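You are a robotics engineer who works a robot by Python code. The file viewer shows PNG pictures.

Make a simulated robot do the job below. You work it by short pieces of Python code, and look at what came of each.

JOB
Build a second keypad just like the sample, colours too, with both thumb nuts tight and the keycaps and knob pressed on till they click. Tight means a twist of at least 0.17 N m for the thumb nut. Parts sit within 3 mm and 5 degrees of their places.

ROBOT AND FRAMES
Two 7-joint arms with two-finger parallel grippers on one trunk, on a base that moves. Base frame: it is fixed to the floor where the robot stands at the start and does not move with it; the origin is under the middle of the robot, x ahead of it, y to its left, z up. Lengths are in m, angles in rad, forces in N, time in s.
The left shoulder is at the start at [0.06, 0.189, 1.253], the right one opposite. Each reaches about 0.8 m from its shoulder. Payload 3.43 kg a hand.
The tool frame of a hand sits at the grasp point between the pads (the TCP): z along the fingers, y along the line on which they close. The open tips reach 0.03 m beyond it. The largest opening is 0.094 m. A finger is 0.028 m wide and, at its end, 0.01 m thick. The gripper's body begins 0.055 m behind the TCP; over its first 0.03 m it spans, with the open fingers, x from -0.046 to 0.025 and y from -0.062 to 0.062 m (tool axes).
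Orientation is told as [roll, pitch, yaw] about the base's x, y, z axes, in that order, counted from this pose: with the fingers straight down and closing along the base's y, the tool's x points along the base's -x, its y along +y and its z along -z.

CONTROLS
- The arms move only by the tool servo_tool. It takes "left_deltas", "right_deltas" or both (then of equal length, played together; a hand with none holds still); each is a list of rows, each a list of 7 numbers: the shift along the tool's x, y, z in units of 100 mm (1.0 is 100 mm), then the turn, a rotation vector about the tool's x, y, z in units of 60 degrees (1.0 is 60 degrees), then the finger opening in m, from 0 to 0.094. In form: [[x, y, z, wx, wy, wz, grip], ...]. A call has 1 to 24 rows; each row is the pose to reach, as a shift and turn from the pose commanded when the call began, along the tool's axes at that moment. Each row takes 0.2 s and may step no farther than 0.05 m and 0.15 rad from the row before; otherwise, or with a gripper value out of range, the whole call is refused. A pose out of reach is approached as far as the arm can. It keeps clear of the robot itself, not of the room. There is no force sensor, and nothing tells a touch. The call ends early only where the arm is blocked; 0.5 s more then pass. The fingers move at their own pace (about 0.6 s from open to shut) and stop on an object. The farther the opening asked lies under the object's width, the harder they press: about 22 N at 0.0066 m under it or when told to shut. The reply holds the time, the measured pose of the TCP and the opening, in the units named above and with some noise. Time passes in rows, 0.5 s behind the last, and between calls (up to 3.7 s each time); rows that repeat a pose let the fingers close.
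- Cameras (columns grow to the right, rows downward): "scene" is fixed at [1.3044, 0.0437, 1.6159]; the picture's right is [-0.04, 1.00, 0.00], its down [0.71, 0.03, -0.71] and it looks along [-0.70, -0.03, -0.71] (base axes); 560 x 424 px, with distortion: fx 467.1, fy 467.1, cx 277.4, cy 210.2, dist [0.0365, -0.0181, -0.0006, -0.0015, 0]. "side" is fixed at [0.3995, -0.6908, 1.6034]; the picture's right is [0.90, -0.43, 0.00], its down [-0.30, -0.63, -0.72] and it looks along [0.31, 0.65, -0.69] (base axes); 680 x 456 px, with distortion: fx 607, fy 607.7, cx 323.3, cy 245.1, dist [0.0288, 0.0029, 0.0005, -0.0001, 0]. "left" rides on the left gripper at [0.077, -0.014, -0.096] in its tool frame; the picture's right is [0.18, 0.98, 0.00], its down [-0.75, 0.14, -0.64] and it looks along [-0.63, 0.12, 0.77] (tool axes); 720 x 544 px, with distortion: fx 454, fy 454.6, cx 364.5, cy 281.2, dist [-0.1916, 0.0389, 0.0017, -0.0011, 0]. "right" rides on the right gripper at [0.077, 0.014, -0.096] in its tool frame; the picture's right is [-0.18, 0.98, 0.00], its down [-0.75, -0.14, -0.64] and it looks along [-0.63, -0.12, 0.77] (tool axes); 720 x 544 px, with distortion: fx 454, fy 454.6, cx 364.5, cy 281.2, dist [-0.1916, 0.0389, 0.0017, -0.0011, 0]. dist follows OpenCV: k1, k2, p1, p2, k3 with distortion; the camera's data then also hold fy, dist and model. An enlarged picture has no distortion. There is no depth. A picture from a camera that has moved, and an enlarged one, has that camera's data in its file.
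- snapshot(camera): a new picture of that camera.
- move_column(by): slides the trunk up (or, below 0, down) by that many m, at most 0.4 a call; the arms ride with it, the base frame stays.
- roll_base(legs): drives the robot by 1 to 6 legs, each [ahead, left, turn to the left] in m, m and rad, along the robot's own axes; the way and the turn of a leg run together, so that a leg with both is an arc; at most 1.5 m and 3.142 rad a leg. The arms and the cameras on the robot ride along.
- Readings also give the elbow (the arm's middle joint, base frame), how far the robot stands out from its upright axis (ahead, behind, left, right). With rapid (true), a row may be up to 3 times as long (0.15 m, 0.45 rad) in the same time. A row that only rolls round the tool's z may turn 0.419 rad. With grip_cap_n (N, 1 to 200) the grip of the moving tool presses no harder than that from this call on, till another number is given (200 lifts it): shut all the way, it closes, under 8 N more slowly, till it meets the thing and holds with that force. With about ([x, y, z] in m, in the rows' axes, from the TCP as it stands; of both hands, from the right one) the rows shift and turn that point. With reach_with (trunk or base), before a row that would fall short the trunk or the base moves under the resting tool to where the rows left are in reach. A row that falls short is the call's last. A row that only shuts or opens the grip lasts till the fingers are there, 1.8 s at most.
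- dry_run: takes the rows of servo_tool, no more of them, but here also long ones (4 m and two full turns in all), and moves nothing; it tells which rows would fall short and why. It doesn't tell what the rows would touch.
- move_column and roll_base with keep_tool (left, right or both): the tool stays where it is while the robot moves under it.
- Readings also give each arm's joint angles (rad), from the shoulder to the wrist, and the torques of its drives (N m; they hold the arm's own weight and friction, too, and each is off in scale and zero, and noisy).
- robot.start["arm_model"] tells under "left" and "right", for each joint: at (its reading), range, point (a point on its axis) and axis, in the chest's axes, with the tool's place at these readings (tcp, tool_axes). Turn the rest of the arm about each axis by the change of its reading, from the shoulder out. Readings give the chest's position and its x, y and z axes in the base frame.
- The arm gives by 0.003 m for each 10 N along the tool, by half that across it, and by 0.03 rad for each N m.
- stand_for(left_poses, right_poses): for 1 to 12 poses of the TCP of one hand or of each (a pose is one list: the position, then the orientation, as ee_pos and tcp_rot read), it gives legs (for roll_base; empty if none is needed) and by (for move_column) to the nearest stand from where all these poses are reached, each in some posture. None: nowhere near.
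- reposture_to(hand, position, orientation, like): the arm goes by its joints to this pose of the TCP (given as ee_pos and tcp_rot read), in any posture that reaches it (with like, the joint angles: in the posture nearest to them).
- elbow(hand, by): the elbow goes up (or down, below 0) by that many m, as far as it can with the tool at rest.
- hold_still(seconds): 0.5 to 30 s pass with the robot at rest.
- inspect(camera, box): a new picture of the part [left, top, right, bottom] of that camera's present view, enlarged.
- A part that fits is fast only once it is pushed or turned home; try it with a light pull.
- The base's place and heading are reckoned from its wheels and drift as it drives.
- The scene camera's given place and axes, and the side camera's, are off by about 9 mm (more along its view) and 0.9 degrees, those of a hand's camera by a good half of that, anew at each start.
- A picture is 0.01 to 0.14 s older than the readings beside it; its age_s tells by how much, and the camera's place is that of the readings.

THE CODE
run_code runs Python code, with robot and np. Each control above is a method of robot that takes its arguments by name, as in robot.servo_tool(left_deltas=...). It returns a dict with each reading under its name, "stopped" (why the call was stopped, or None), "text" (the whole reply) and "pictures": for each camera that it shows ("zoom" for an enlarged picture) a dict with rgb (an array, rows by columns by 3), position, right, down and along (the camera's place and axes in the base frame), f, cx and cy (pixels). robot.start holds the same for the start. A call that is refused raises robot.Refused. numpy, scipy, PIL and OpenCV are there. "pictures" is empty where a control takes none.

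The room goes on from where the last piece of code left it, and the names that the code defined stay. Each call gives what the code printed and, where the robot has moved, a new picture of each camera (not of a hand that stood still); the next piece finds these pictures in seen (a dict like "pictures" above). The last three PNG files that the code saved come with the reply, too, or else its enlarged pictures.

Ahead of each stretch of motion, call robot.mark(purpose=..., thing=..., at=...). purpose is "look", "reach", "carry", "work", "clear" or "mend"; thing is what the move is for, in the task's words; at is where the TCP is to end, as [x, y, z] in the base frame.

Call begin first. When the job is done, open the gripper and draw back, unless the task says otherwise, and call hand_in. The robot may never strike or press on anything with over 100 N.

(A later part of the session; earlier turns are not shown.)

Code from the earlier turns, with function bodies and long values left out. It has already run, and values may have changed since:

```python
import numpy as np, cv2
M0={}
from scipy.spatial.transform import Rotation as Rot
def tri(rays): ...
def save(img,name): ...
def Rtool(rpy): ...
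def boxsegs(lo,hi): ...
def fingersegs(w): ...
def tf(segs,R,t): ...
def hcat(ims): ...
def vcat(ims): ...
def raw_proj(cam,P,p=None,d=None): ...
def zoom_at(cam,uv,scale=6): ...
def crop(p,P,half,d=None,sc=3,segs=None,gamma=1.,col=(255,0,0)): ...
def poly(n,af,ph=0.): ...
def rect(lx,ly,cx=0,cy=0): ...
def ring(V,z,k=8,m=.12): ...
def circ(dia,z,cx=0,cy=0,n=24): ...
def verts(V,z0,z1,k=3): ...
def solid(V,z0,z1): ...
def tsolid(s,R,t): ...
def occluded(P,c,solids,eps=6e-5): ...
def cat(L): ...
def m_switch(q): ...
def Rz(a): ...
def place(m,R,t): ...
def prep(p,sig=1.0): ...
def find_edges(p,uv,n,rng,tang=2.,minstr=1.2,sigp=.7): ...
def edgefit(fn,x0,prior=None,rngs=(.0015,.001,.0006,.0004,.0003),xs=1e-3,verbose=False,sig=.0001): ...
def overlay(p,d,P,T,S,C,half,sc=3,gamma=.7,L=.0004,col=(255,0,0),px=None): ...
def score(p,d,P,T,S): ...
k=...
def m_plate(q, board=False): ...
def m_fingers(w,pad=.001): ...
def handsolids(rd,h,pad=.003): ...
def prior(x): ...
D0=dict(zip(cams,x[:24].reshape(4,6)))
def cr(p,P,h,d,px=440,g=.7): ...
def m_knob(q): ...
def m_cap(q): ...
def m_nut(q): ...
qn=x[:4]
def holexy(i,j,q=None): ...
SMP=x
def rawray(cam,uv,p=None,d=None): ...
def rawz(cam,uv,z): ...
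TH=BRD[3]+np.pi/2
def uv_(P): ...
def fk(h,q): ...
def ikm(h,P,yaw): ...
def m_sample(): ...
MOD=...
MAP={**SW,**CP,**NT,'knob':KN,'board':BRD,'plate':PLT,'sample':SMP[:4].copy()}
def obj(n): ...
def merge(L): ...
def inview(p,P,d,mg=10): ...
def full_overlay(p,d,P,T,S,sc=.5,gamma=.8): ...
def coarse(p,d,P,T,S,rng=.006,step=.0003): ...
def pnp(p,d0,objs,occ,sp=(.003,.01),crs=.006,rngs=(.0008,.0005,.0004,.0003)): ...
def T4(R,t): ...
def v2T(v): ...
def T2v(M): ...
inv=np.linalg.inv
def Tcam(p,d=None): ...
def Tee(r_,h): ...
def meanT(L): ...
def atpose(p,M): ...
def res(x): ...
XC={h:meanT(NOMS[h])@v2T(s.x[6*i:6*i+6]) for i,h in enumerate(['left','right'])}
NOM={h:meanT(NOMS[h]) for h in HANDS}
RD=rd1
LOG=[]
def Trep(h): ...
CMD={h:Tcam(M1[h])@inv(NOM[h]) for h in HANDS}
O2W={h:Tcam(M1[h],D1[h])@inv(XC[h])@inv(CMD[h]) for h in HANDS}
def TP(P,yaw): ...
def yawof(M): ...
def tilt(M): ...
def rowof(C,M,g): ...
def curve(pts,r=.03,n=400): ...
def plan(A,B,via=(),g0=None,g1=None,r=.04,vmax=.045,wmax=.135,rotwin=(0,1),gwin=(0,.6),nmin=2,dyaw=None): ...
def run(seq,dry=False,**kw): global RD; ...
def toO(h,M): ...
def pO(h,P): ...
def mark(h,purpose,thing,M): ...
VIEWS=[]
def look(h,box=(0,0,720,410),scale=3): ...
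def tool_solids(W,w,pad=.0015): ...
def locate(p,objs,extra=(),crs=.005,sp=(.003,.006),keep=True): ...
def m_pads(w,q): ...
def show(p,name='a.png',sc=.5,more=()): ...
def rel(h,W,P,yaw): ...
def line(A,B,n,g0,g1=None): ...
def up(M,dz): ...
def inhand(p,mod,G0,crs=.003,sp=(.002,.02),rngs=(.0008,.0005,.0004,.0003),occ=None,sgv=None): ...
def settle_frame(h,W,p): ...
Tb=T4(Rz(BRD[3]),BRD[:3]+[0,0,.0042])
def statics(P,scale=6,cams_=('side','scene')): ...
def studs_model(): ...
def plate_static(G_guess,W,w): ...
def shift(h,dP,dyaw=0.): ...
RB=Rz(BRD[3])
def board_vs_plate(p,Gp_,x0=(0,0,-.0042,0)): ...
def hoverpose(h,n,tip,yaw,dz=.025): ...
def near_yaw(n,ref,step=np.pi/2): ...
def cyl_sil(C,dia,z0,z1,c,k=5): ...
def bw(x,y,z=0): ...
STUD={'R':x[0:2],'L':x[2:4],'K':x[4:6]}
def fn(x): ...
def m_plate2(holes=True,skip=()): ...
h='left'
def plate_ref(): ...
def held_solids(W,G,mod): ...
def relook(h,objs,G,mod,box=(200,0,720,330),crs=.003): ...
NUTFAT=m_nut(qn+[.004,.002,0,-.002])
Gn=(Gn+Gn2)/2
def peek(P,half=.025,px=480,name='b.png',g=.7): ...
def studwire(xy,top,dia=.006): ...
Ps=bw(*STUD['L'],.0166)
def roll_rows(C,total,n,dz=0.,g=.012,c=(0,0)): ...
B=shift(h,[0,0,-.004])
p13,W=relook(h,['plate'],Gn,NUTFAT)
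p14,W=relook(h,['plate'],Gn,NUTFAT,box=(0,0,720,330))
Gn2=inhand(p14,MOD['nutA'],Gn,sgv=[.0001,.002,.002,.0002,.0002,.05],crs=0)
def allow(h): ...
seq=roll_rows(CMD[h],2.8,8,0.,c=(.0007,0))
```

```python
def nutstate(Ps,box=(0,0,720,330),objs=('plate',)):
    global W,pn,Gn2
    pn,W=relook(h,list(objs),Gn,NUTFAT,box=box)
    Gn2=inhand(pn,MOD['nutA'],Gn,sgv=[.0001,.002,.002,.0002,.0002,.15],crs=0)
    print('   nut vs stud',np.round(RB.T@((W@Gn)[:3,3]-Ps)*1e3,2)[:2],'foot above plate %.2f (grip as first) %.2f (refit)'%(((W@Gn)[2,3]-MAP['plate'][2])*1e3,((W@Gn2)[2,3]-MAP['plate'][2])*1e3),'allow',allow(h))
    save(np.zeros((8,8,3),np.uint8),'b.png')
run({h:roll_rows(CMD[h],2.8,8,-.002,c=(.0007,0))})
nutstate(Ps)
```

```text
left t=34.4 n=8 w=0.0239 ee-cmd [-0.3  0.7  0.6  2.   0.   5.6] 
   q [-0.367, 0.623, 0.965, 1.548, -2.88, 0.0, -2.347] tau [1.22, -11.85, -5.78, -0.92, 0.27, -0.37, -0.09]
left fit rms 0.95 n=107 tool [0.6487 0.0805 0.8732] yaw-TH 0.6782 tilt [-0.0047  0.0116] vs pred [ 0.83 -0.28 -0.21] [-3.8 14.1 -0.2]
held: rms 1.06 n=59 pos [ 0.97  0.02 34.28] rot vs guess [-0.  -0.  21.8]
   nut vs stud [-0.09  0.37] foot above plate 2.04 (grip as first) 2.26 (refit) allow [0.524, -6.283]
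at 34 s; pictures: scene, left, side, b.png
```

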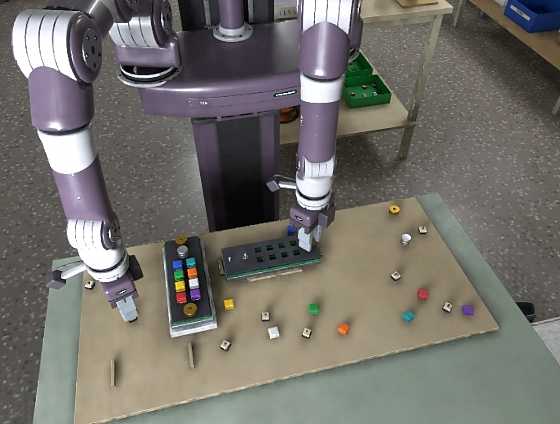

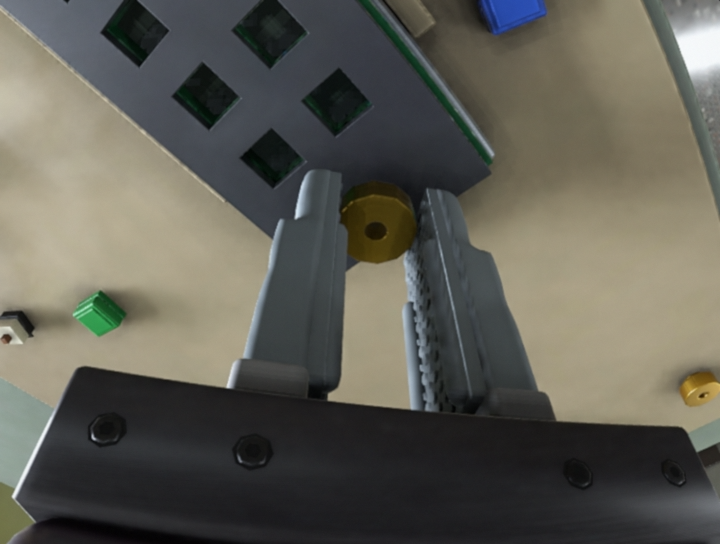

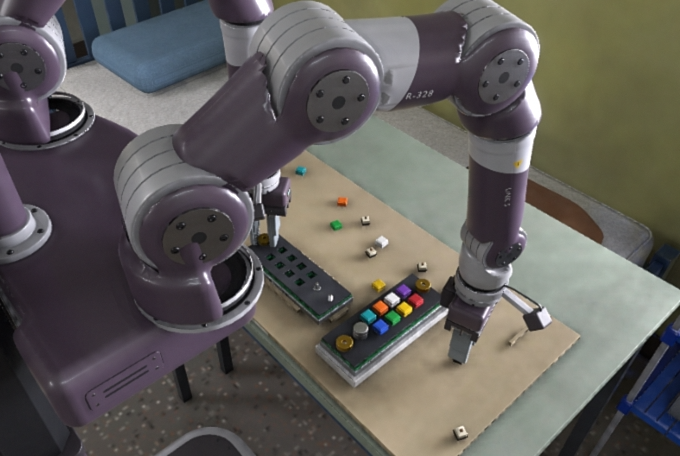

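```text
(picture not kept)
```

```python
def locate(p,objs,extra=(),crs=.005,sp=(.003,.0025),keep=True,quiet=False):
    h=p['h']; W0=O2W[h]@p['rep']@inv(NOM[h]); q=atpose(p,W0@XC[h])
    d,I,(P,T)=pnp(q,np.zeros(6),objs,tool_solids(W0,p['w'])+list(extra),sp=(sp[0]/4,sp[1]/4),crs=crs)
    Cm=Tcam(q,d); W=Cm@inv(XC[h]); p['meas']=Cm; p['I']=I; p['W']=W; p['PT']=(P,T); p['rms']=edgefit.last['rms']
    if not quiet: print(h,'fit rms %.2f n=%d'%(edgefit.last['rms'],edgefit.last['n'][0]),'tool',W[:3,3],'yaw-TH %.4f'%(yawof(W)-TH),'tilt',np.round(tilt(W)*1e3,1),'vs pred',np.round((W[:3,3]-W0[:3,3])*1e3,2),np.round(Rot.from_matrix(W[:3,:3]@W0[:3,:3].T).as_rotvec()*1e3,1))
    if keep: VIEWS.append(dict(h=h,rep=p['rep'],meas=Cm,I=I,ee=p['ee'],cmd=p['cmd'],w=p['w']))
    return W
W=locate(pn,['plate','green','s5','blue','nutB'],extra=held_solids(W,Gn,NUTFAT),crs=.003); print('foot above plate',((W@Gn)[2,3]-MAP['plate'][2])*1e3)
C=CMD[h]; cN=(.0007,0)
run({h:[(C,.032)]+roll_rows(C,-17*np.pi/6,23,0.,g=.032,c=cN)})
print(allow(h))
C=CMD[h]
run({h:[(C,.012),(C,.012)]+roll_rows(C,4.7,13,.0015,c=cN)},grip_cap_n=14)
nutstate(Ps,objs=['plate','green','s5','s4','blue','nutB','knob','s6','yellow'])
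```

```text
left fit rms 1.10 n=258 tool [0.6478 0.0812 0.8738] yaw-TH 0.6780 tilt [-0.3 -2.9] vs pred [-0.06  0.41  0.39] [ 0.6 -0.3 -0.3]
foot above plate 2.632277421288687
left t=39.9 n=24 w=0.0321 ee-cmd [ 0.1 -0.9 -1.   3.   1.  -4.6] 
   q [-0.372, 0.634, 0.944, 1.564, 1.663, -0.002, 2.026] tau [0.44, -11.34, -5.68, -1.27, 0.15, -0.23, -0.08]
[6.283, -2.094]
left t=43.8 n=15 w=0.0226 ee-cmd [-0.6  0.2 -1.7 -4.  -1.   9.6] 
   q [-0.37, 0.623, 0.967, 1.546, -0.656, 0.0, -0.372] tau [1.41, -8.85, -3.94, -0.14, 0.12, 0.29, -0.11]
left fit rms 1.10 n=206 tool [0.6481 0.0788 0.8738] yaw-TH -1.4076 tilt [ 1.7 -2.6] vs pred [-0.07 -0.72 -0.56] [ 1.6 -0.5  1.7]
held: rms 0.93 n=53 pos [ 1.    0.02 35.6 ] rot vs guess [-0.  -0.  95.4]
   nut vs stud [0.23 0.31] foot above plate 2.65 (grip as first) 1.55 (refit) allow [4.712, -6.283]
at 44 s; pictures: scene, left, side, b.png
```

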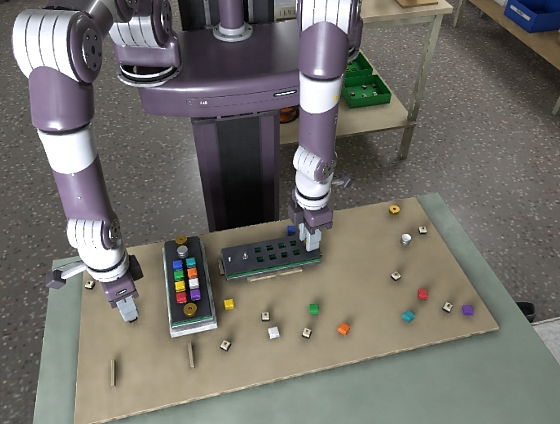

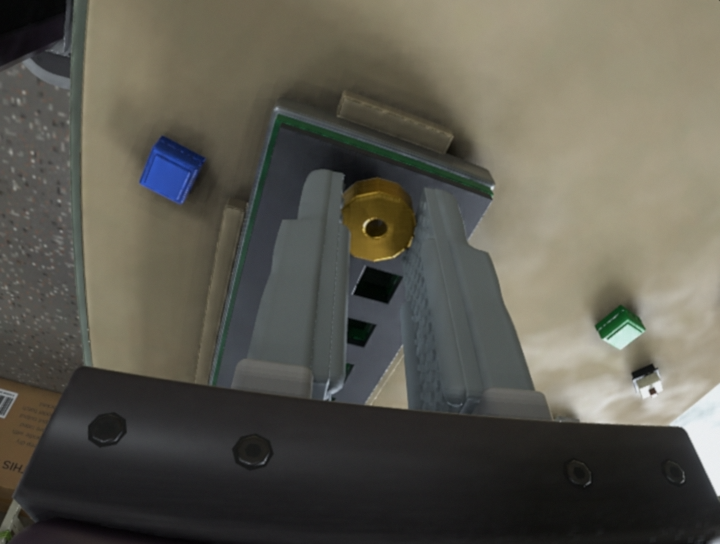

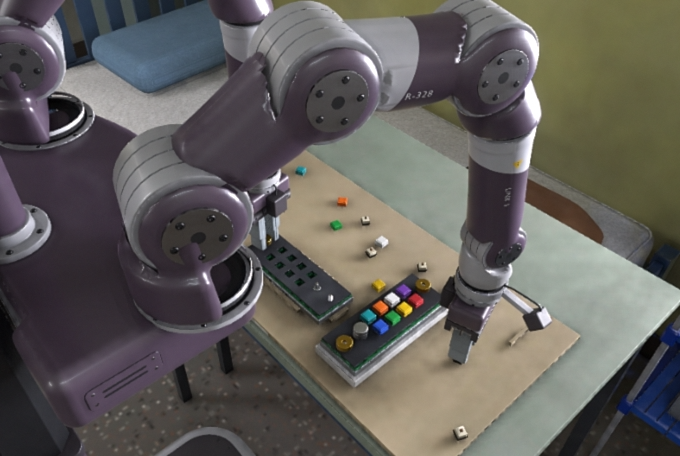

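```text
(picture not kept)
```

```python
NOBJ=['plate','green','s5','s4','blue','nutB','knob','s6','yellow']
Gn=Gn2
run({h:roll_rows(CMD[h],4.2,12,-.0003,c=cN)})
nutstate(Ps,objs=NOBJ)
```

```text
left t=46.6 n=12 w=0.0226 ee-cmd [-0.9 -0.9 -0.8  0.  -3.   2.8] 
   q [-0.365, 0.634, 0.955, 1.553, -2.731, 0.002, -2.494] tau [1.26, -11.67, -5.32, -1.11, 0.16, -0.26, -0.09]
left fit rms 1.05 n=263 tool [0.648  0.0815 0.8733] yaw-TH 0.6817 tilt [ 2.1 -2.7] vs pred [ 0.49  1.12 -0.66] [0.6 0.2 0.2]
held: rms 0.98 n=56 pos [ 1.13 -0.   35.39] rot vs guess [-0.  -0.  12.8]
   nut vs stud [-1.09  0.26] foot above plate 0.96 (grip as first) 1.17 (refit) allow [0.524, -6.283]
at 47 s; pictures: scene, left, side, b.png
```

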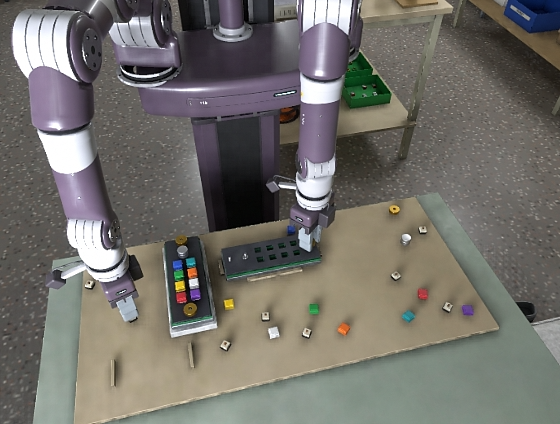

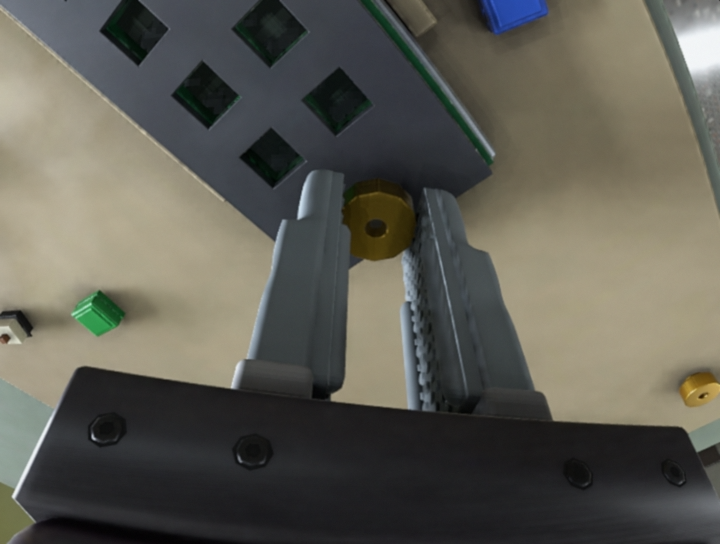

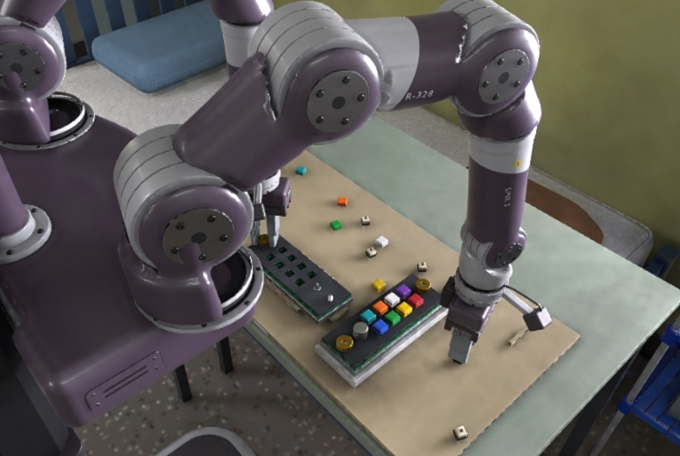

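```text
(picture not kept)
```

```python
def nut_z_static(xy,z0):
    zz=statics(bw(*xy,.015)); out=[]; ims=[]
    for c,z in zz.items():
        m=(*cat([circ(qn[2],qn[1]-.0004,n=16),circ(.0244,qn[1],n=24)]),[])
        S=tool_solids(W,RD[h+'_width'],.0005)
        def fn(x): return [(z,D0[c],*place(m,RB,bw(*xy,0)+[x[1],x[2],.0052+x[0]])[:2],S)]
        x=edgefit(fn,[z0,0,0],lambda x:x[1:]/.00005,rngs=(.001,.0006,.0004)); out.append(round(x[0]*1e3,2)); ims.append(overlay(*fn(x)[0],bw(*xy,.015),.02,px=300))
    print('nut foot above plate by side, scene:',out); save(hcat(ims),'b.png')
nut_z_static(STUD['L'],.001)
C=CMD[h]
run({h:[(C,.032)]+roll_rows(C,-14*np.pi/6+.09,19,0.,g=.032,c=cN)})
C=CMD[h]
run({h:[(C,.012),(C,.012)]+roll_rows(C,2.0,6,.0005,c=cN)})
def tw(): return RD[h+'_joint torques'][6]
k=0
while tw()>-.2 and k<4:
    run({h:roll_rows(CMD[h],1.0,3,.0002,c=cN)}); k+=1
```

```text
Traceback (most recent call last):
  File "code51", line 10, in <module>
    nut_z_static(STUD['L'],.001)
    ~~~~~~~~~~~~^^^^^^^^^^^^^^^^
  File "code51", line 8, in nut_z_static
    x=edgefit(fn,[z0,0,0],lambda x:x[1:]/.00005,rngs=(.001,.0006,.0004)); out.append(round(x[0]*1e3,2)); ims.append(overlay(*fn(x)[0],bw(*xy,.015),.02,px=300))
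  File "code11", line 75, in edgefit
    s=least_squares(r,x,x_scale=xs,max_nfev=12,diff_step=None); x=s.x
  File "code11", line 72, in r
    e=np.concatenate(out); c2=max(1.5,rg/.0003)**2
ValueError: need at least one array to concatenate
at 47 s; pictures: 428_zoom.png, 429_zoom.png
```

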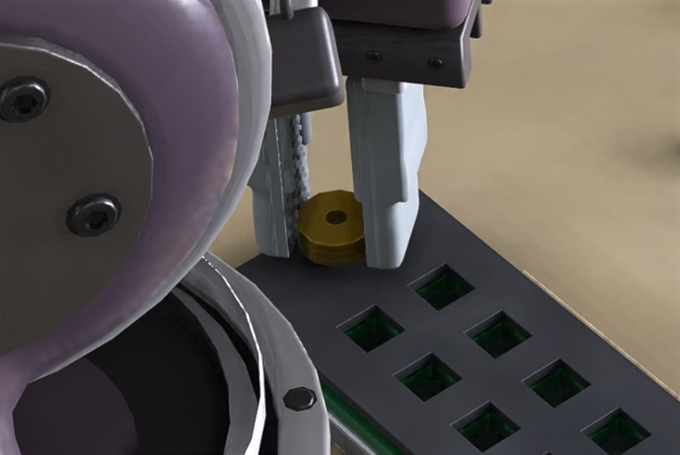

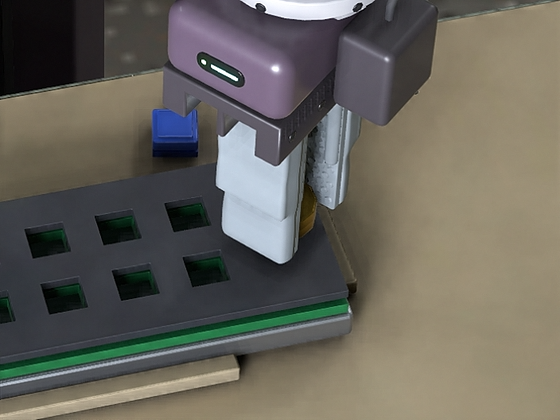

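```python
def nut_z_static(xy,z0,S=()):
    zz=statics(bw(*xy,.015)); out={}; ims=[]
    for c,z in zz.items():
        m=(*cat([circ(qn[2],qn[1]-.0004,n=16),circ(.0244,qn[1],n=24)]),[])
        def fn(x): return [(z,D0[c],*place(m,RB,bw(*xy,0)+[x[1],x[2],.0052+x[0]])[:2],list(S))]
        try:
            x=edgefit(fn,[z0,0,0],lambda x:x[1:]/.00002,rngs=(.001,.0006,.0004)); out[c]=round(x[0]*1e3,2); ims.append(overlay(*fn(x)[0],bw(*xy,.015),.02,px=300))
        except ValueError: pass
    print('nut foot above plate:',out); save(hcat(ims) if ims else np.zeros((8,8,3),np.uint8),'b.png')
nut_z_static(STUD['L'],.001,tool_solids(W,RD[h+'_width'],.0005))
C=CMD[h]
run({h:[(C,.032)]+roll_rows(C,-14*np.pi/6+.09,19,0.,g=.032,c=cN)})
C=CMD[h]
run({h:[(C,.012),(C,.012)]+roll_rows(C,2.0,6,.0005,c=cN)})
def tw(): return RD[h+'_joint torques'][6]
k=0
while tw()>-.2 and k<4:
    run({h:roll_rows(CMD[h],1.0,4,.0002,c=cN)}); k+=1
```

```text
nut foot above plate: {'side': np.float64(2.11)}
left t=51.3 n=20 w=0.0318 ee-cmd [-0.2 -0.9 -1.6 -2.  -5.  -4. ] 
   q [-0.368, 0.651, 0.92, 1.574, 0.927, -0.003, 1.098] tau [1.0, -11.52, -4.88, -1.46, 0.11, -0.09, -0.12]
left t=54.1 n=8 w=0.0229 ee-cmd [ 0.6  0.5 -0.8 -1.  -3.   1. ] 
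   q [-0.368, 0.654, 0.918, 1.578, -0.052, -0.012, 0.073] tau [0.59, -12.26, -4.97, -0.76, 0.32, 0.05, -0.02]
left t=55.3 n=4 w=0.0229 ee-cmd [ 0.   0.5 -0.6  3.  -2.   1. ] 
   q [-0.368, 0.641, 0.923, 1.581, -0.55, -0.005, -0.429] tau [1.09, -11.83, -5.52, -2.02, 0.1, 0.01, -0.15]
left t=56.5 n=4 w=0.0229 ee-cmd [-0.  -1.8 -1.3  3.  -3.   4. ] 
   q [-0.368, 0.642, 0.92, 1.583, -1.049, -0.003, -0.934] tau [0.99, -11.72, -6.14, -2.07, 0.14, 0.13, -0.11]
left t=57.7 n=4 w=0.0229 ee-cmd [-0.2  0.4  0.4  1.  -4.   1. ] 
   q [-0.368, 0.637, 0.93, 1.578, -1.545, 0.0, -1.435] tau [0.99, -11.22, -6.0, -1.79, 0.09, 0.22, -0.11]
left t=58.9 n=4 w=0.0229 ee-cmd [-0.9 -0.1 -0.8  2.   0.   2.2] 
   q [-0.367, 0.625, 0.951, 1.564, -2.044, 0.0, -1.939] tau [1.35, -11.78, -5.34, -1.77, 0.14, 0.1, -0.08]
at 59 s; pictures: scene, left, side, b.png
```

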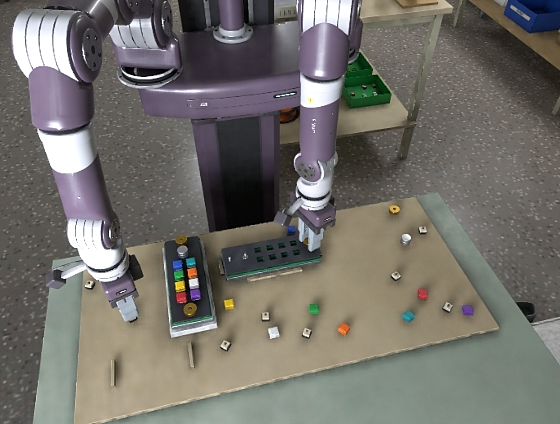

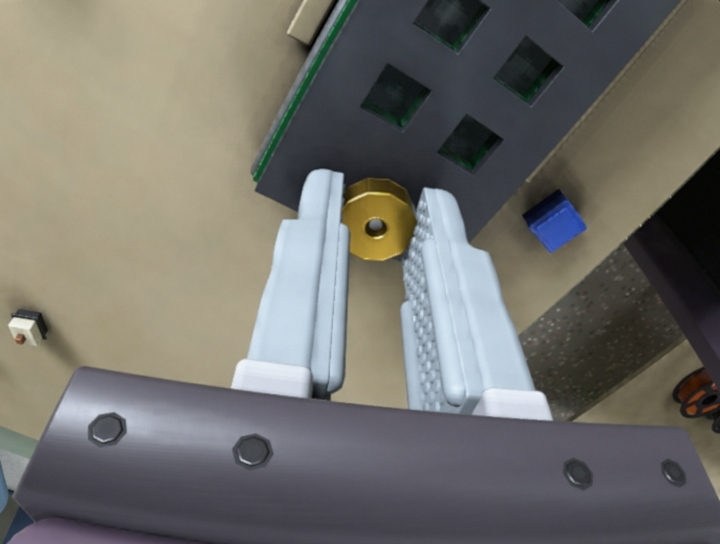

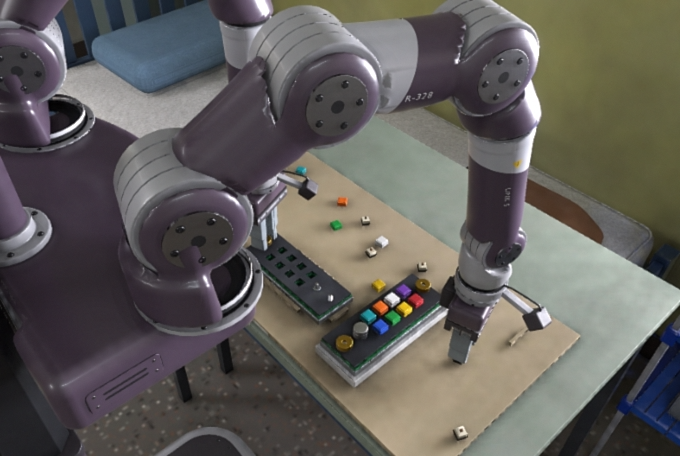

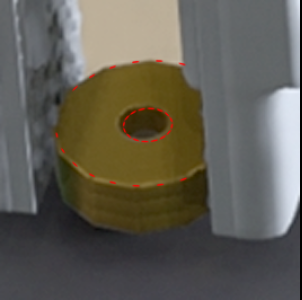

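```python
nutstate(Ps,objs=NOBJ)
nut_z_static(STUD['L'],.001,tool_solids(W,RD[h+'_width'],.0005))
zl=zoom_at('left',(377,222),6); zz=statics(bw(*STUD['L'],.015))
sN=[SMP[:3]+Rz(SMP[3])@np.array([x_,0,.0125]) for x_ in (.0894,-.0874)]
ims=[cv2.resize(zl['rgb'][70:480,150:560],(320,320))]+[cr(zz['scene'],bw(*STUD['L'],.018),.016,D0['scene'],320)]+[cr(M0[c],sN[1],.016,D0[c],320) for c in ['scene','side']]
save(hcat(ims),'a.png')
# same measure on the sample's nuts
for c in ['side','scene']:
    for x_ in (.0894,-.0874):
        m=(*cat([circ(qn[2],qn[1]-.0004,n=16),circ(.0244,qn[1],n=24)]),[])
        f_=lambda x:[(M0[c],D0[c],*place(m,np.eye(3),SMP[:3]+Rz(SMP[3])@np.array([x_,0,x[0]]))[:2],[])]
        print(c,x_,edgefit(f_,[.0003],rngs=(.001,.0006,.0004))*1e3)
```

```text
left fit rms 1.26 n=177 tool [0.647  0.0806 0.8727] yaw-TH 1.9198 tilt [3.7 2.2] vs pred [-1.    1.82  1.78] [ 1.4  3.1 -3. ]
held: rms 1.10 n=59 pos [ 1.16  0.17 35.89] rot vs guess [  0.   -0.  -33.8]
   nut vs stud [-0.32 -0.03] foot above plate 0.37 (grip as first) 0.08 (refit) allow [1.745, -6.283]
nut foot above plate: {'side': np.float64(1.5), 'scene': np.float64(1.86)}
side 0.0894 [0.4378]
side -0.0874 [0.375]
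scene 0.0894 [-0.0449]
scene -0.0874 [-0.5443]
at 59 s; pictures: b.png, a.png
```

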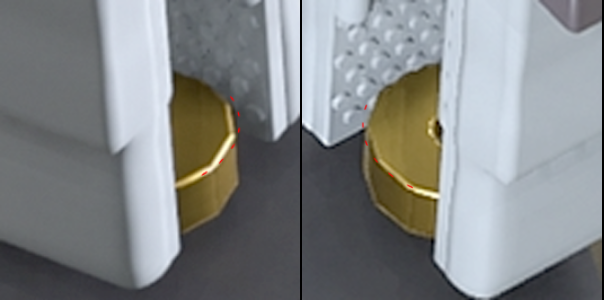

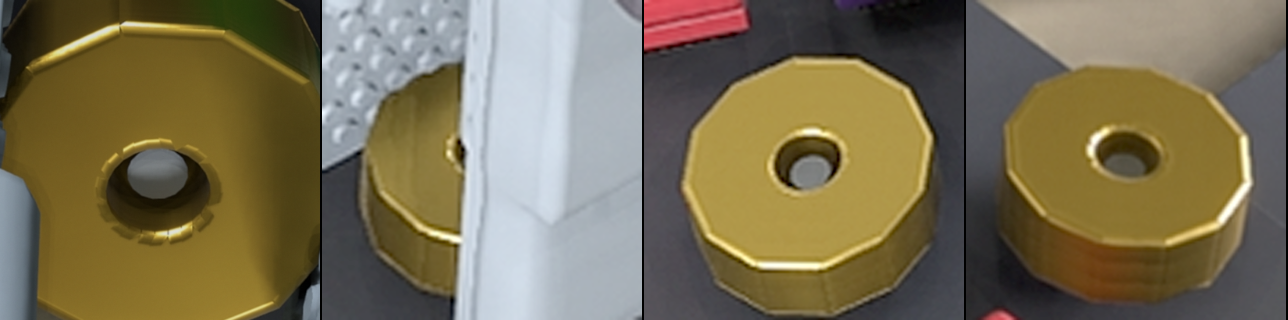

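```python
Gn=Gn2
run({h:roll_rows(CMD[h],1.2,4,.0002,c=cN)})
pz=look(h,box=(270,130,490,300),scale=3.3); Gn2=inhand(pz,MOD['nutA'],Gn,sgv=[.0001,.002,.002,.0002,.0002,.15],crs=0); print(allow(h))
save(np.zeros((8,8,3),np.uint8),'b.png')
```

```text
left t=60.0 n=4 w=0.0229 ee-cmd [ 0.6  0.  -1.7 -1.  -1.   4.2] 
   q [-0.365, 0.628, 0.946, 1.564, -2.642, -0.002, -2.543] tau [1.26, -11.19, -5.48, -1.48, 0.17, 0.1, -0.08]
held: rms 1.09 n=54 pos [ 1.3   0.14 35.2 ] rot vs guess [ -0.   -0.  -45.9]
[0.698, -6.283]
at 60 s; pictures: scene, left, side, b.png
```

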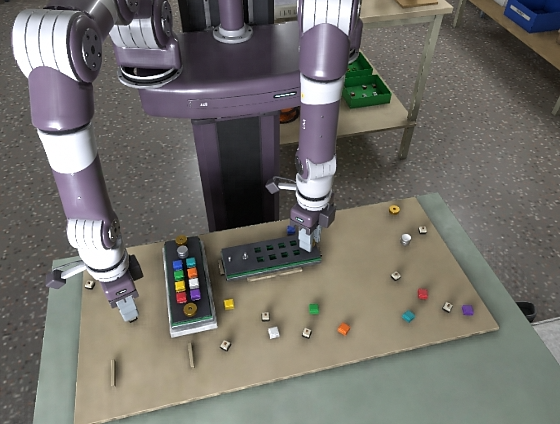

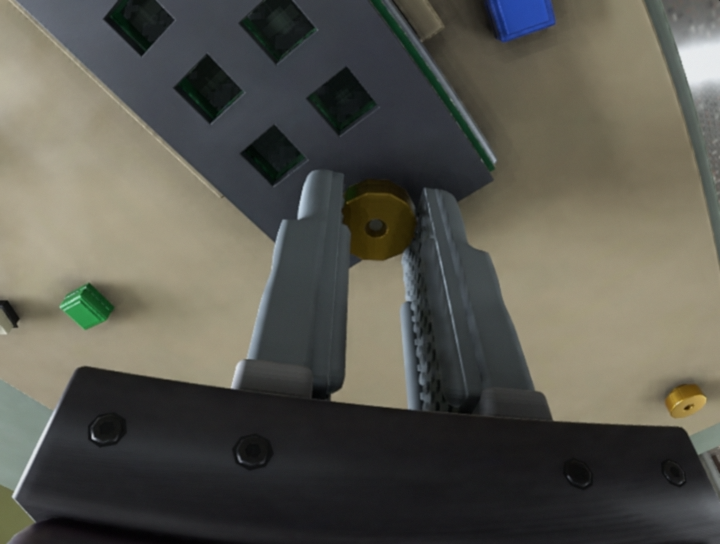

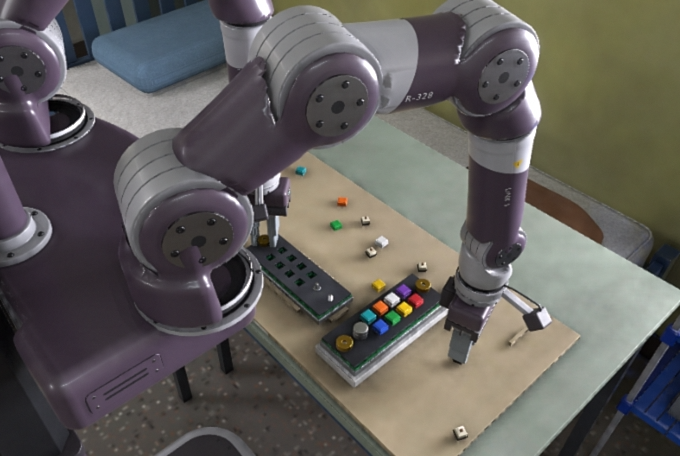

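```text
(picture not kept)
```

```python
pprev=pn
nutstate(Ps,objs=NOBJ)
nut_z_static(STUD['L'],.001,tool_solids(W,RD[h+'_width'],.0005))
zl=zoom_at('left',(377,222),6); zz=statics(bw(*STUD['L'],.015))
ims=[(255*(cv2.resize(zl['rgb'][70:480,150:560],(400,400))/255.)**.6).astype(np.uint8),cr(zz['side'],bw(*STUD['L'],.018),.016,D0['side'],400,g=.5),cr(M0['side'],sN[1],.016,D0['side'],400,g=.5)]
save(hcat(ims),'a.png')
```

```text
left fit rms 1.00 n=172 tool [0.6466 0.0807 0.8732] yaw-TH 0.7205 tilt [-0.2 -1.7] vs pred [0.48 2.16 2.36] [ 0.4  0.1 -1. ]
held: rms 1.04 n=54 pos [ 1.29  0.09 35.16] rot vs guess [ -0.   -0.  -55.2]
   nut vs stud [-0.68 -1.59] foot above plate 0.61 (grip as first) 1.33 (refit) allow [0.698, -6.283]
nut foot above plate: {'side': np.float64(0.79)}
at 60 s; pictures: b.png, a.png
```

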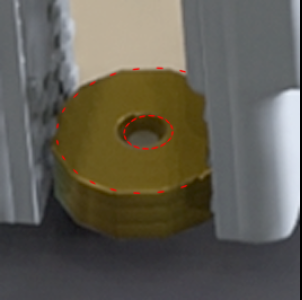

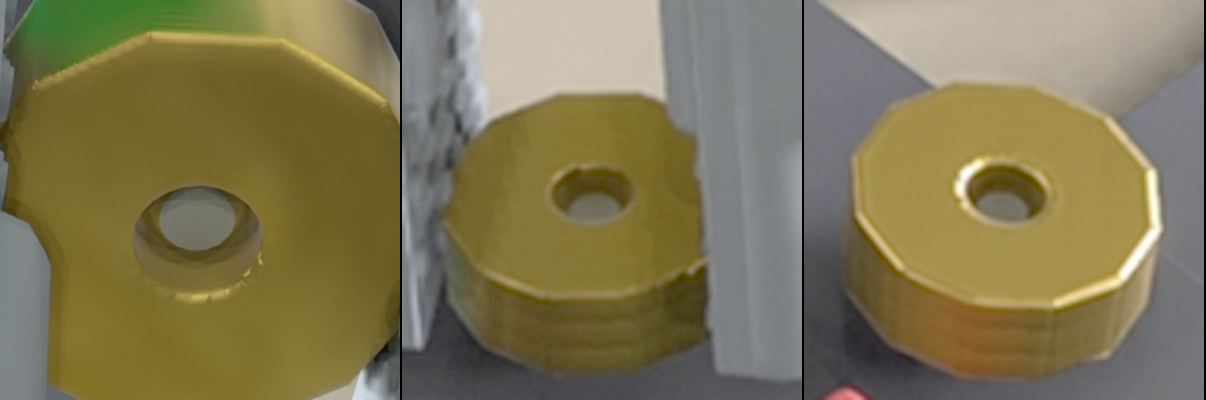

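```python
a_n=np.arctan2(Gn2[1,0],Gn2[0,0]); a_n=(a_n+np.pi/12)%(np.pi/6)-np.pi/12; print('nut angle in the grip',a_n)
C=CMD[h]
run({h:[(C,.032)]+roll_rows(C,-14*np.pi/6+a_n,19,0.,g=.032,c=(.0009,0))})
C=CMD[h]
run({h:[(C,.012),(C,.012)]+roll_rows(C,2.0,6,.0003,c=(.0009,0))})
k=0
while tw()>-.2 and k<3:
    run({h:roll_rows(CMD[h],1.0,4,.0002,c=(.0009,0))}); k+=1
pz=look(h,box=(270,130,490,300),scale=3.3); Gn2=inhand(pz,MOD['nutA'],Gn2,sgv=[.0001,.002,.002,.0002,.0002,.15],crs=0); print(allow(h))
save(cv2.resize(pz['rgb'],None,fx=.6,fy=.6),'b.png')
```

```text
nut angle in the grip 0.023140572369555468
left t=64.7 n=20 w=0.0315 ee-cmd [-1.9  0.8 -0.8 -0.  -5.  -0.8] 
   q [-0.368, 0.634, 0.937, 1.574, 1.031, -0.003, 1.101] tau [0.93, -11.67, -5.54, -1.23, 0.12, -0.07, -0.1]
left t=67.1 n=8 w=0.0242 ee-cmd [-0.9  0.1 -0.6 -2.  -0.   2.2] 
   q [-0.37, 0.67, 0.878, 1.613, 0.051, -0.021, 0.079] tau [0.19, -11.04, -5.09, -1.33, 0.12, -0.06, -0.05]
left t=68.5 n=4 w=0.0234 ee-cmd [-0.   1.  -0.3 -0.   6.   6.2] 
   q [-0.374, 0.625, 0.958, 1.552, -0.436, 0.01, -0.435] tau [-0.39, -11.77, -5.25, -1.11, 0.13, 0.02, -0.13]
left t=69.8 n=4 w=0.0230 ee-cmd [-1.   0.4 -0.6  2.   1.  -1.8] 
   q [-0.374, 0.627, 0.955, 1.559, -0.93, 0.0, -0.932] tau [0.71, -11.01, -4.93, -0.76, 0.09, 0.14, -0.19]
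left t=72.0 n=4 w=0.0244 ee-cmd [-0.   1.7 -1.   7.  -3.   3.3] 
   q [-0.377, 0.642, 0.927, 1.574, -1.431, 0.005, -1.435] tau [-0.17, -12.58, -7.28, -2.37, 0.2, -0.67, -0.1]
held: rms 1.05 n=61 pos [ 1.58  0.13 35.17] rot vs guess [ -0.   -0.  -78.8]
[2.967, -6.283]
at 72 s; pictures: scene, left, side, b.png
```

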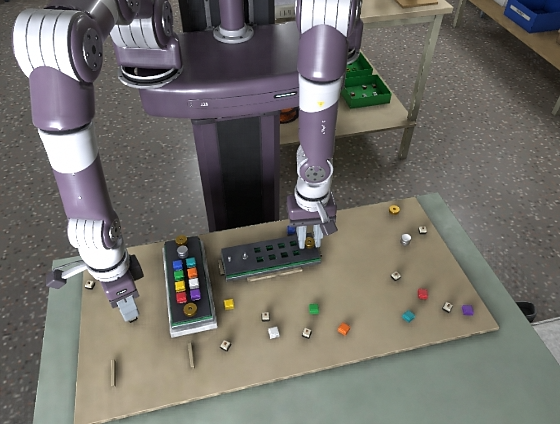

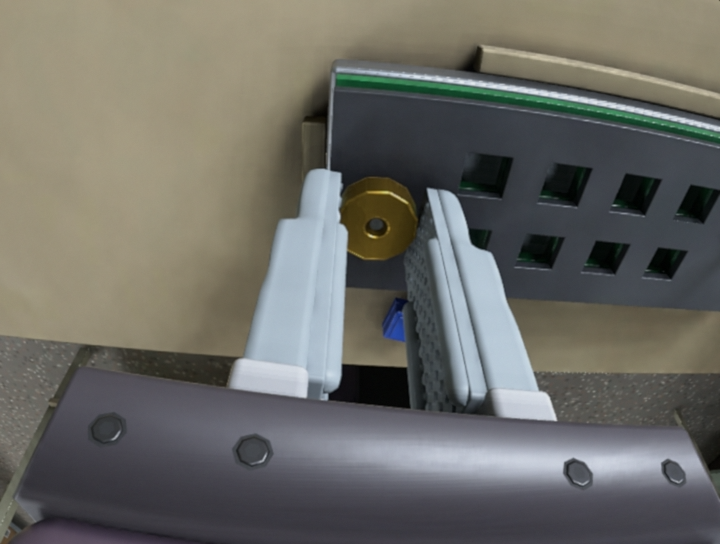

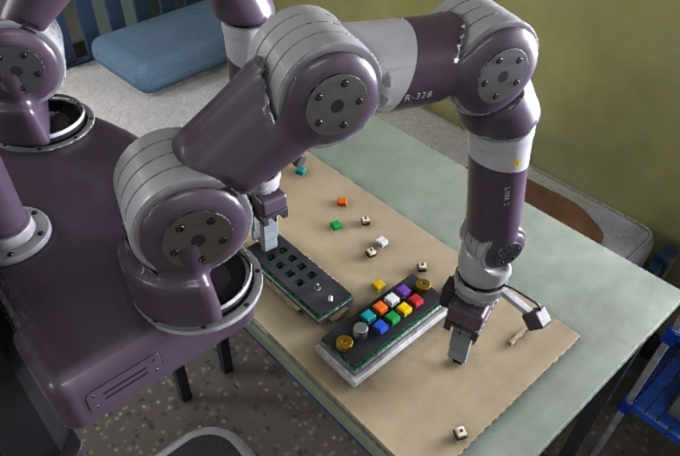

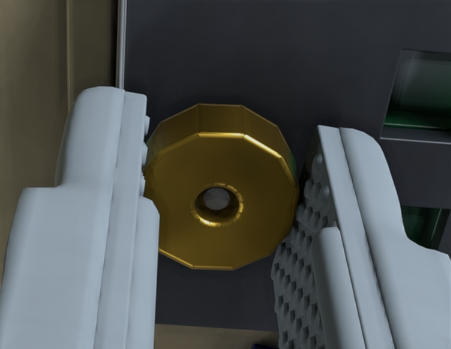

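```python
def nut_angle(pz,G):
    q=atpose(pz,XC[h]); best=None; S0=m_fingers(pz['w']+.0016,0)[:4]
    for a in np.radians(np.arange(-15,15,1.5)):
        Gt=G.copy(); Gt[:3,:3]=Rz(a)@np.diag([1,-1,-1.]); m=place(MOD['nutA'],Gt[:3,:3],Gt[:3,3]); c=coarse(q,None,m[0],m[1],m[2]+S0,.0006,.0002)
        if best is None or c[2]>best[0]: best=(c[2],Gt)
    G2=inhand(pz,MOD['nutA'],best[1],sgv=[.0003,.002,.002,.0002,.0002,.05],crs=.001)
    a=np.arctan2(G2[1,0],G2[0,0]); print('   nut angle in grip %.3f, in the room (mod 30 deg) %.1f'%(a,np.degrees(yawof(pz['rep']@inv(NOM[h]))-a)%30)); return G2
Gn=nut_angle(pz,Gn2); pz0=pz
run({h:roll_rows(CMD[h],.2,2,0.,c=(.0011,0))},grip_cap_n=200)
pz=look(h,box=(270,130,490,300),scale=3.3); Gn=nut_angle(pz,Gn)
save(hcat([cv2.resize(p_['rgb'],None,fx=.6,fy=.6) for p_ in (pz0,pz)]),'a.png')
```

```text
held: rms 1.05 n=63 pos [ 2.32  0.03 34.08] rot vs guess [-0.  0. -9.]
   nut angle in grip 0.043, in the room (mod 30 deg) 7.4
left t=72.8 n=2 w=0.0241 ee-cmd [ 1.3 -1.  -1.2  1.  -2.   0.4] 
   q [-0.372, 0.632, 0.946, 1.564, -1.532, 0.002, -1.536] tau [0.21, -11.65, -6.19, -1.49, 0.06, -0.62, -0.17]
held: rms 0.96 n=57 pos [ 2.92 -0.18 33.88] rot vs guess [-0.  -0.   3.1]
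   nut angle in grip 0.186, in the room (mod 30 deg) 17.8
at 73 s; pictures: scene, left, side, a.png
```

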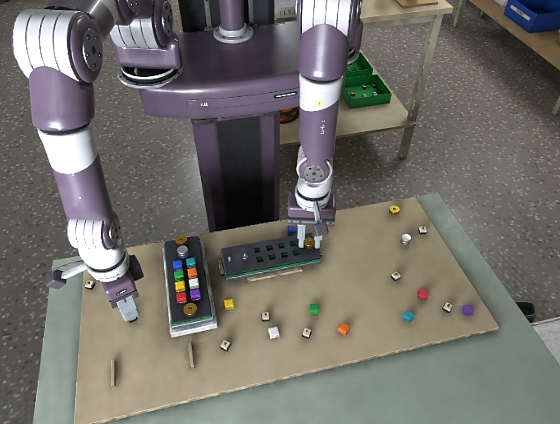

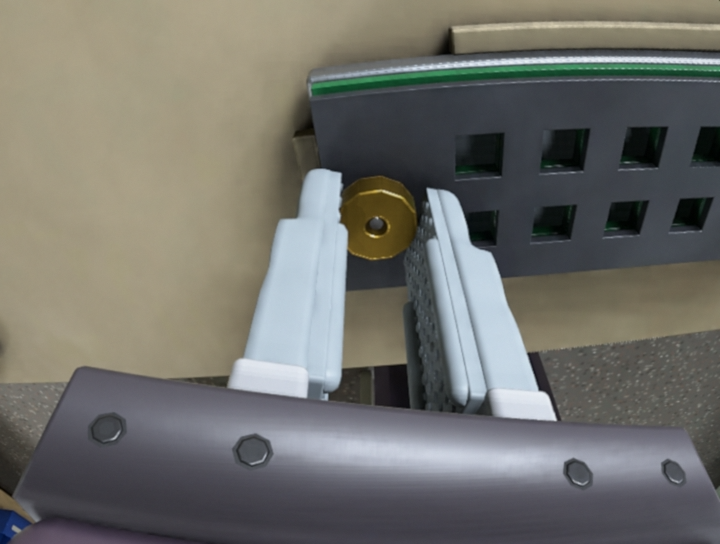

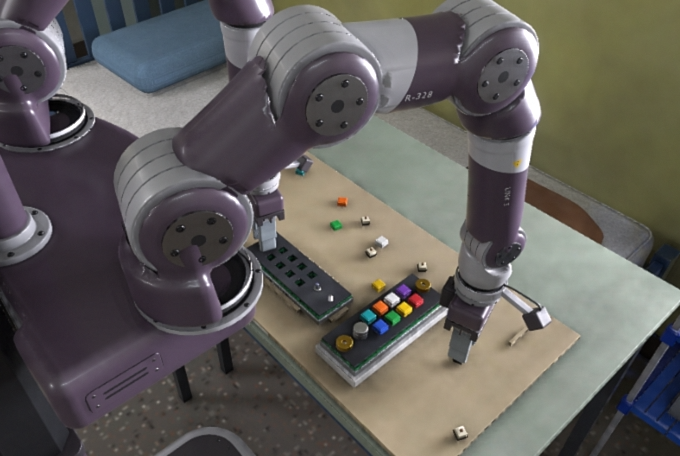

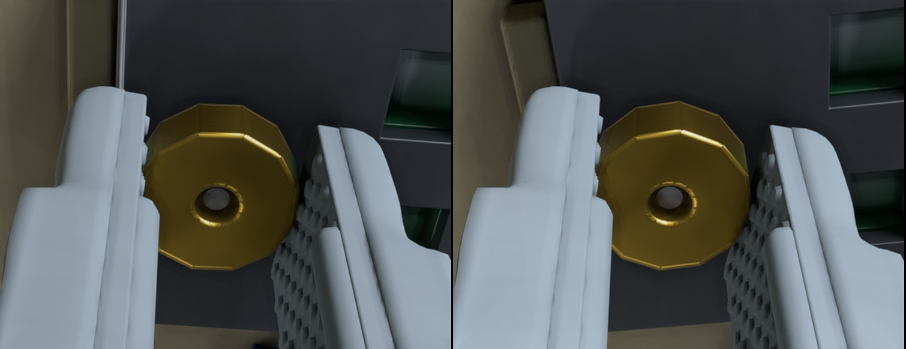

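```python
run({h:roll_rows(CMD[h],.33,2,0.,c=(.0011,0))})
pz1=look(h,box=(270,130,490,300),scale=3.3)
print('unloaded j7 readings',np.mean([l['rd']['left_joint torques'][6] for l in LOG[:20]]),np.std([l['rd']['left_joint torques'][6] for l in LOG[:20]]))
nut_z_static(STUD['L'],.0005,tool_solids(O2W[h]@pz1['rep']@inv(NOM[h]),RD[h+'_width'],.001))
save(hcat([cv2.resize(p_['rgb'],None,fx=.6,fy=.6) for p_ in (pz,pz1)]),'a.png')
```

```text
left t=73.5 n=2 w=0.0228 ee-cmd [ 1.2  0.2  0.6  5.  -6.   0.4] 
   q [-0.375, 0.644, 0.922, 1.578, -1.695, 0.007, -1.698] tau [0.22, -11.9, -6.01, -1.42, -0.07, -0.42, -0.29]
unloaded j7 readings -0.07750000000000001 0.02930443652418521
nut foot above plate: {'scene': np.float64(-0.47)}
at 73 s; pictures: scene, left, side, b.png, a.png
```

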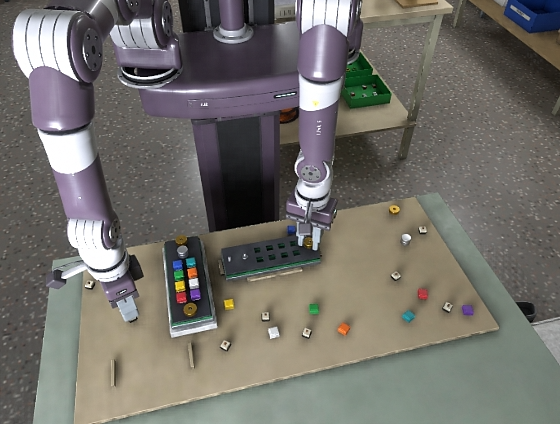

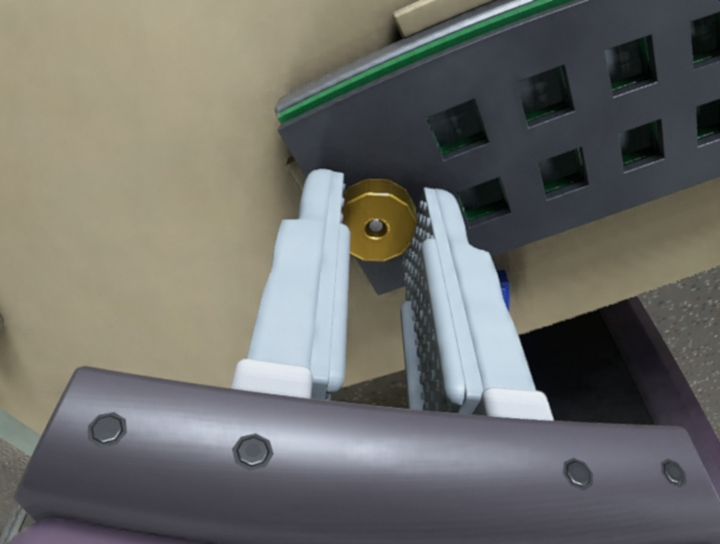

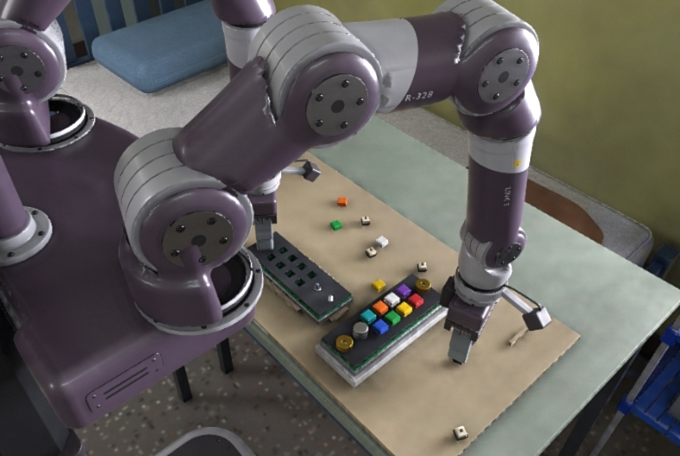

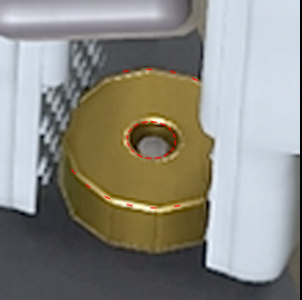

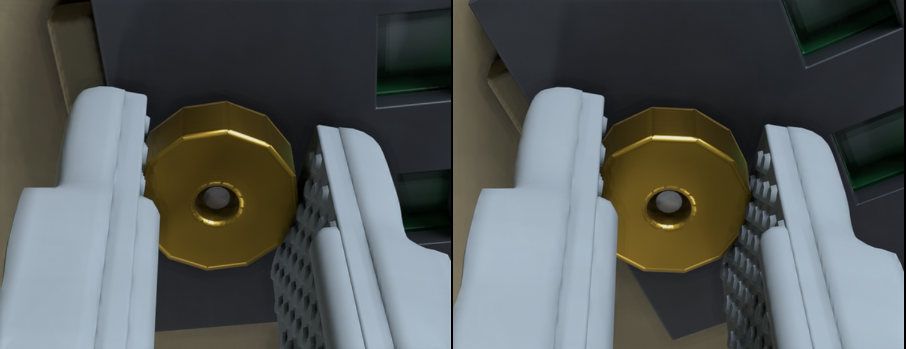

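```python
run({h:roll_rows(CMD[h],.12,1,0.,c=(.0011,0))})
pz2=look(h,box=(270,130,490,300),scale=3.3)
save(hcat([cv2.resize(p_['rgb'],None,fx=.6,fy=.6) for p_ in (pz1,pz2)]),'a.png')
```

```text
left t=74.1 n=1 w=0.0230 ee-cmd [ 0.6  0.5 -1.6  2.  -6.  -0.6] 
   q [-0.374, 0.641, 0.927, 1.576, -1.756, 0.005, -1.759] tau [0.25, -11.82, -6.2, -1.67, -0.16, -0.68, -0.36]
at 74 s; pictures: scene, left, side, a.png
```

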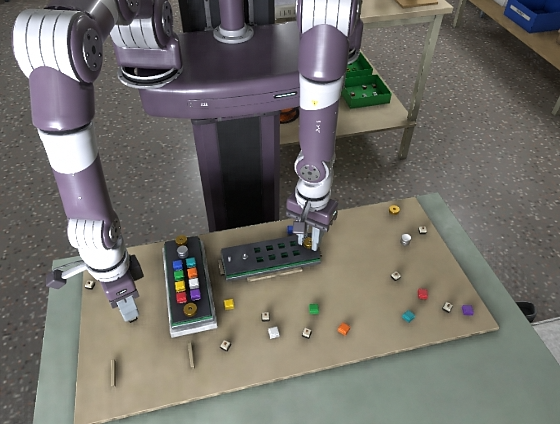

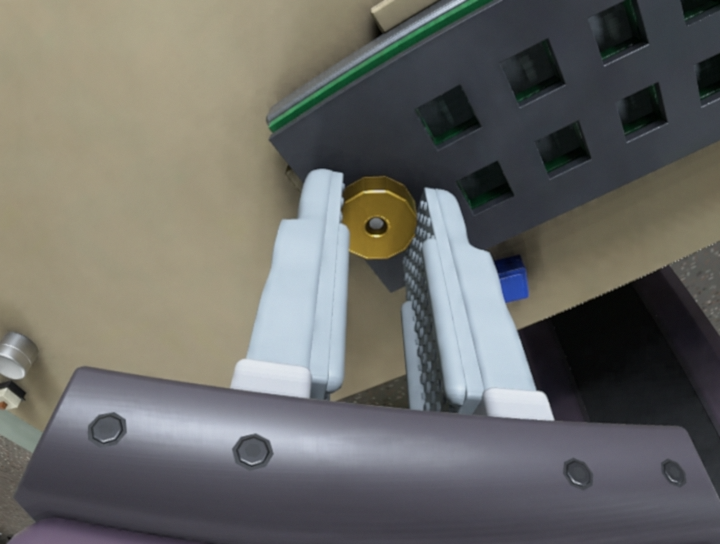

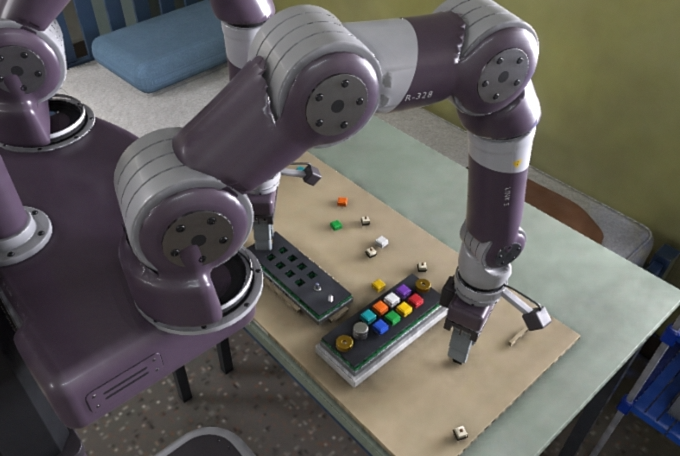

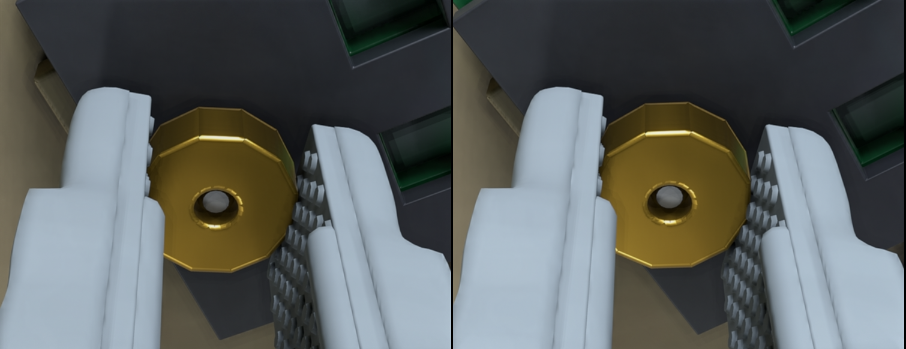

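```python
h='left'
O2W[h]=T4(O2W[h][:3,:3],O2W[h][:3,3]+np.array([0,.001,.001]))
yL=near_yaw('nutB',TH+1.4,np.pi/6); BL=hoverpose(h,'nutB',.0045,yL); A=CMD[h]
dy=(yawof(BL)-yawof(A))%(2*np.pi); print(dy,yL-TH)
zt=A[2,3]+.04
seq=[(A,.034)]+plan(A,BL,via=[np.r_[A[:2,3],zt],np.r_[BL[:2,3],zt]],g0=.034,g1=.038,r=.03,vmax=.03,wmax=.39,rotwin=(.05,.85),dyaw=dy)
print(len(seq)); print(run({h:seq},dry=True)['text'])
mark(h,'reach','the second thumb nut',up(BL,-.025))
run({h:seq},rapid=True)
p20=look(h); W=locate(p20,['nutB','knob','s8','s6'],crs=.006); show(p20,sc=.3)
Gs=plate_static(T4(Rz(MAP['plate'][3]),MAP['plate'][:3]),up(W,.5),.03); print('plate vs old seat (fixed cameras)',T2v(inv(Tb)@Gs)*1e3)
```

```text
5.30296032822825 1.4017646577821439
19
left hand would fall short: row 11, 12, 13, 14, 15 (row 11: joint 5, 7 at its end (1 is at the shoulder); short by 0.005 m and 1.082 rad; another posture of the arm reaches the last pose; with reach_with the robot looks for a place from which the rows are in reach)
left t=78.6 n=19 w=0.0377 ee-cmd [-1.2  0.3 -2.4  0.  -0.  -1.8] 
   q [0.579, 0.297, 1.421, 1.421, 0.414, 0.005, 0.419] tau [0.55, -9.15, -5.27, -1.05, 0.16, -0.19, -0.12]
left fit rms 1.01 n=221 tool [0.5147 0.2832 0.8736] yaw-TH 1.3993 tilt [-2.  -0.2] vs pred [-0.62 -0.43 -0.93] [ 0.2 -0.2 -0.8]
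rms 0.6535461795192847 [219, 223]
plate vs old seat (fixed cameras) [-0.2568  0.4372  1.0427 -4.5018  0.7772 -7.4392]
at 79 s; pictures: scene, left, side, a.png, b.png
```

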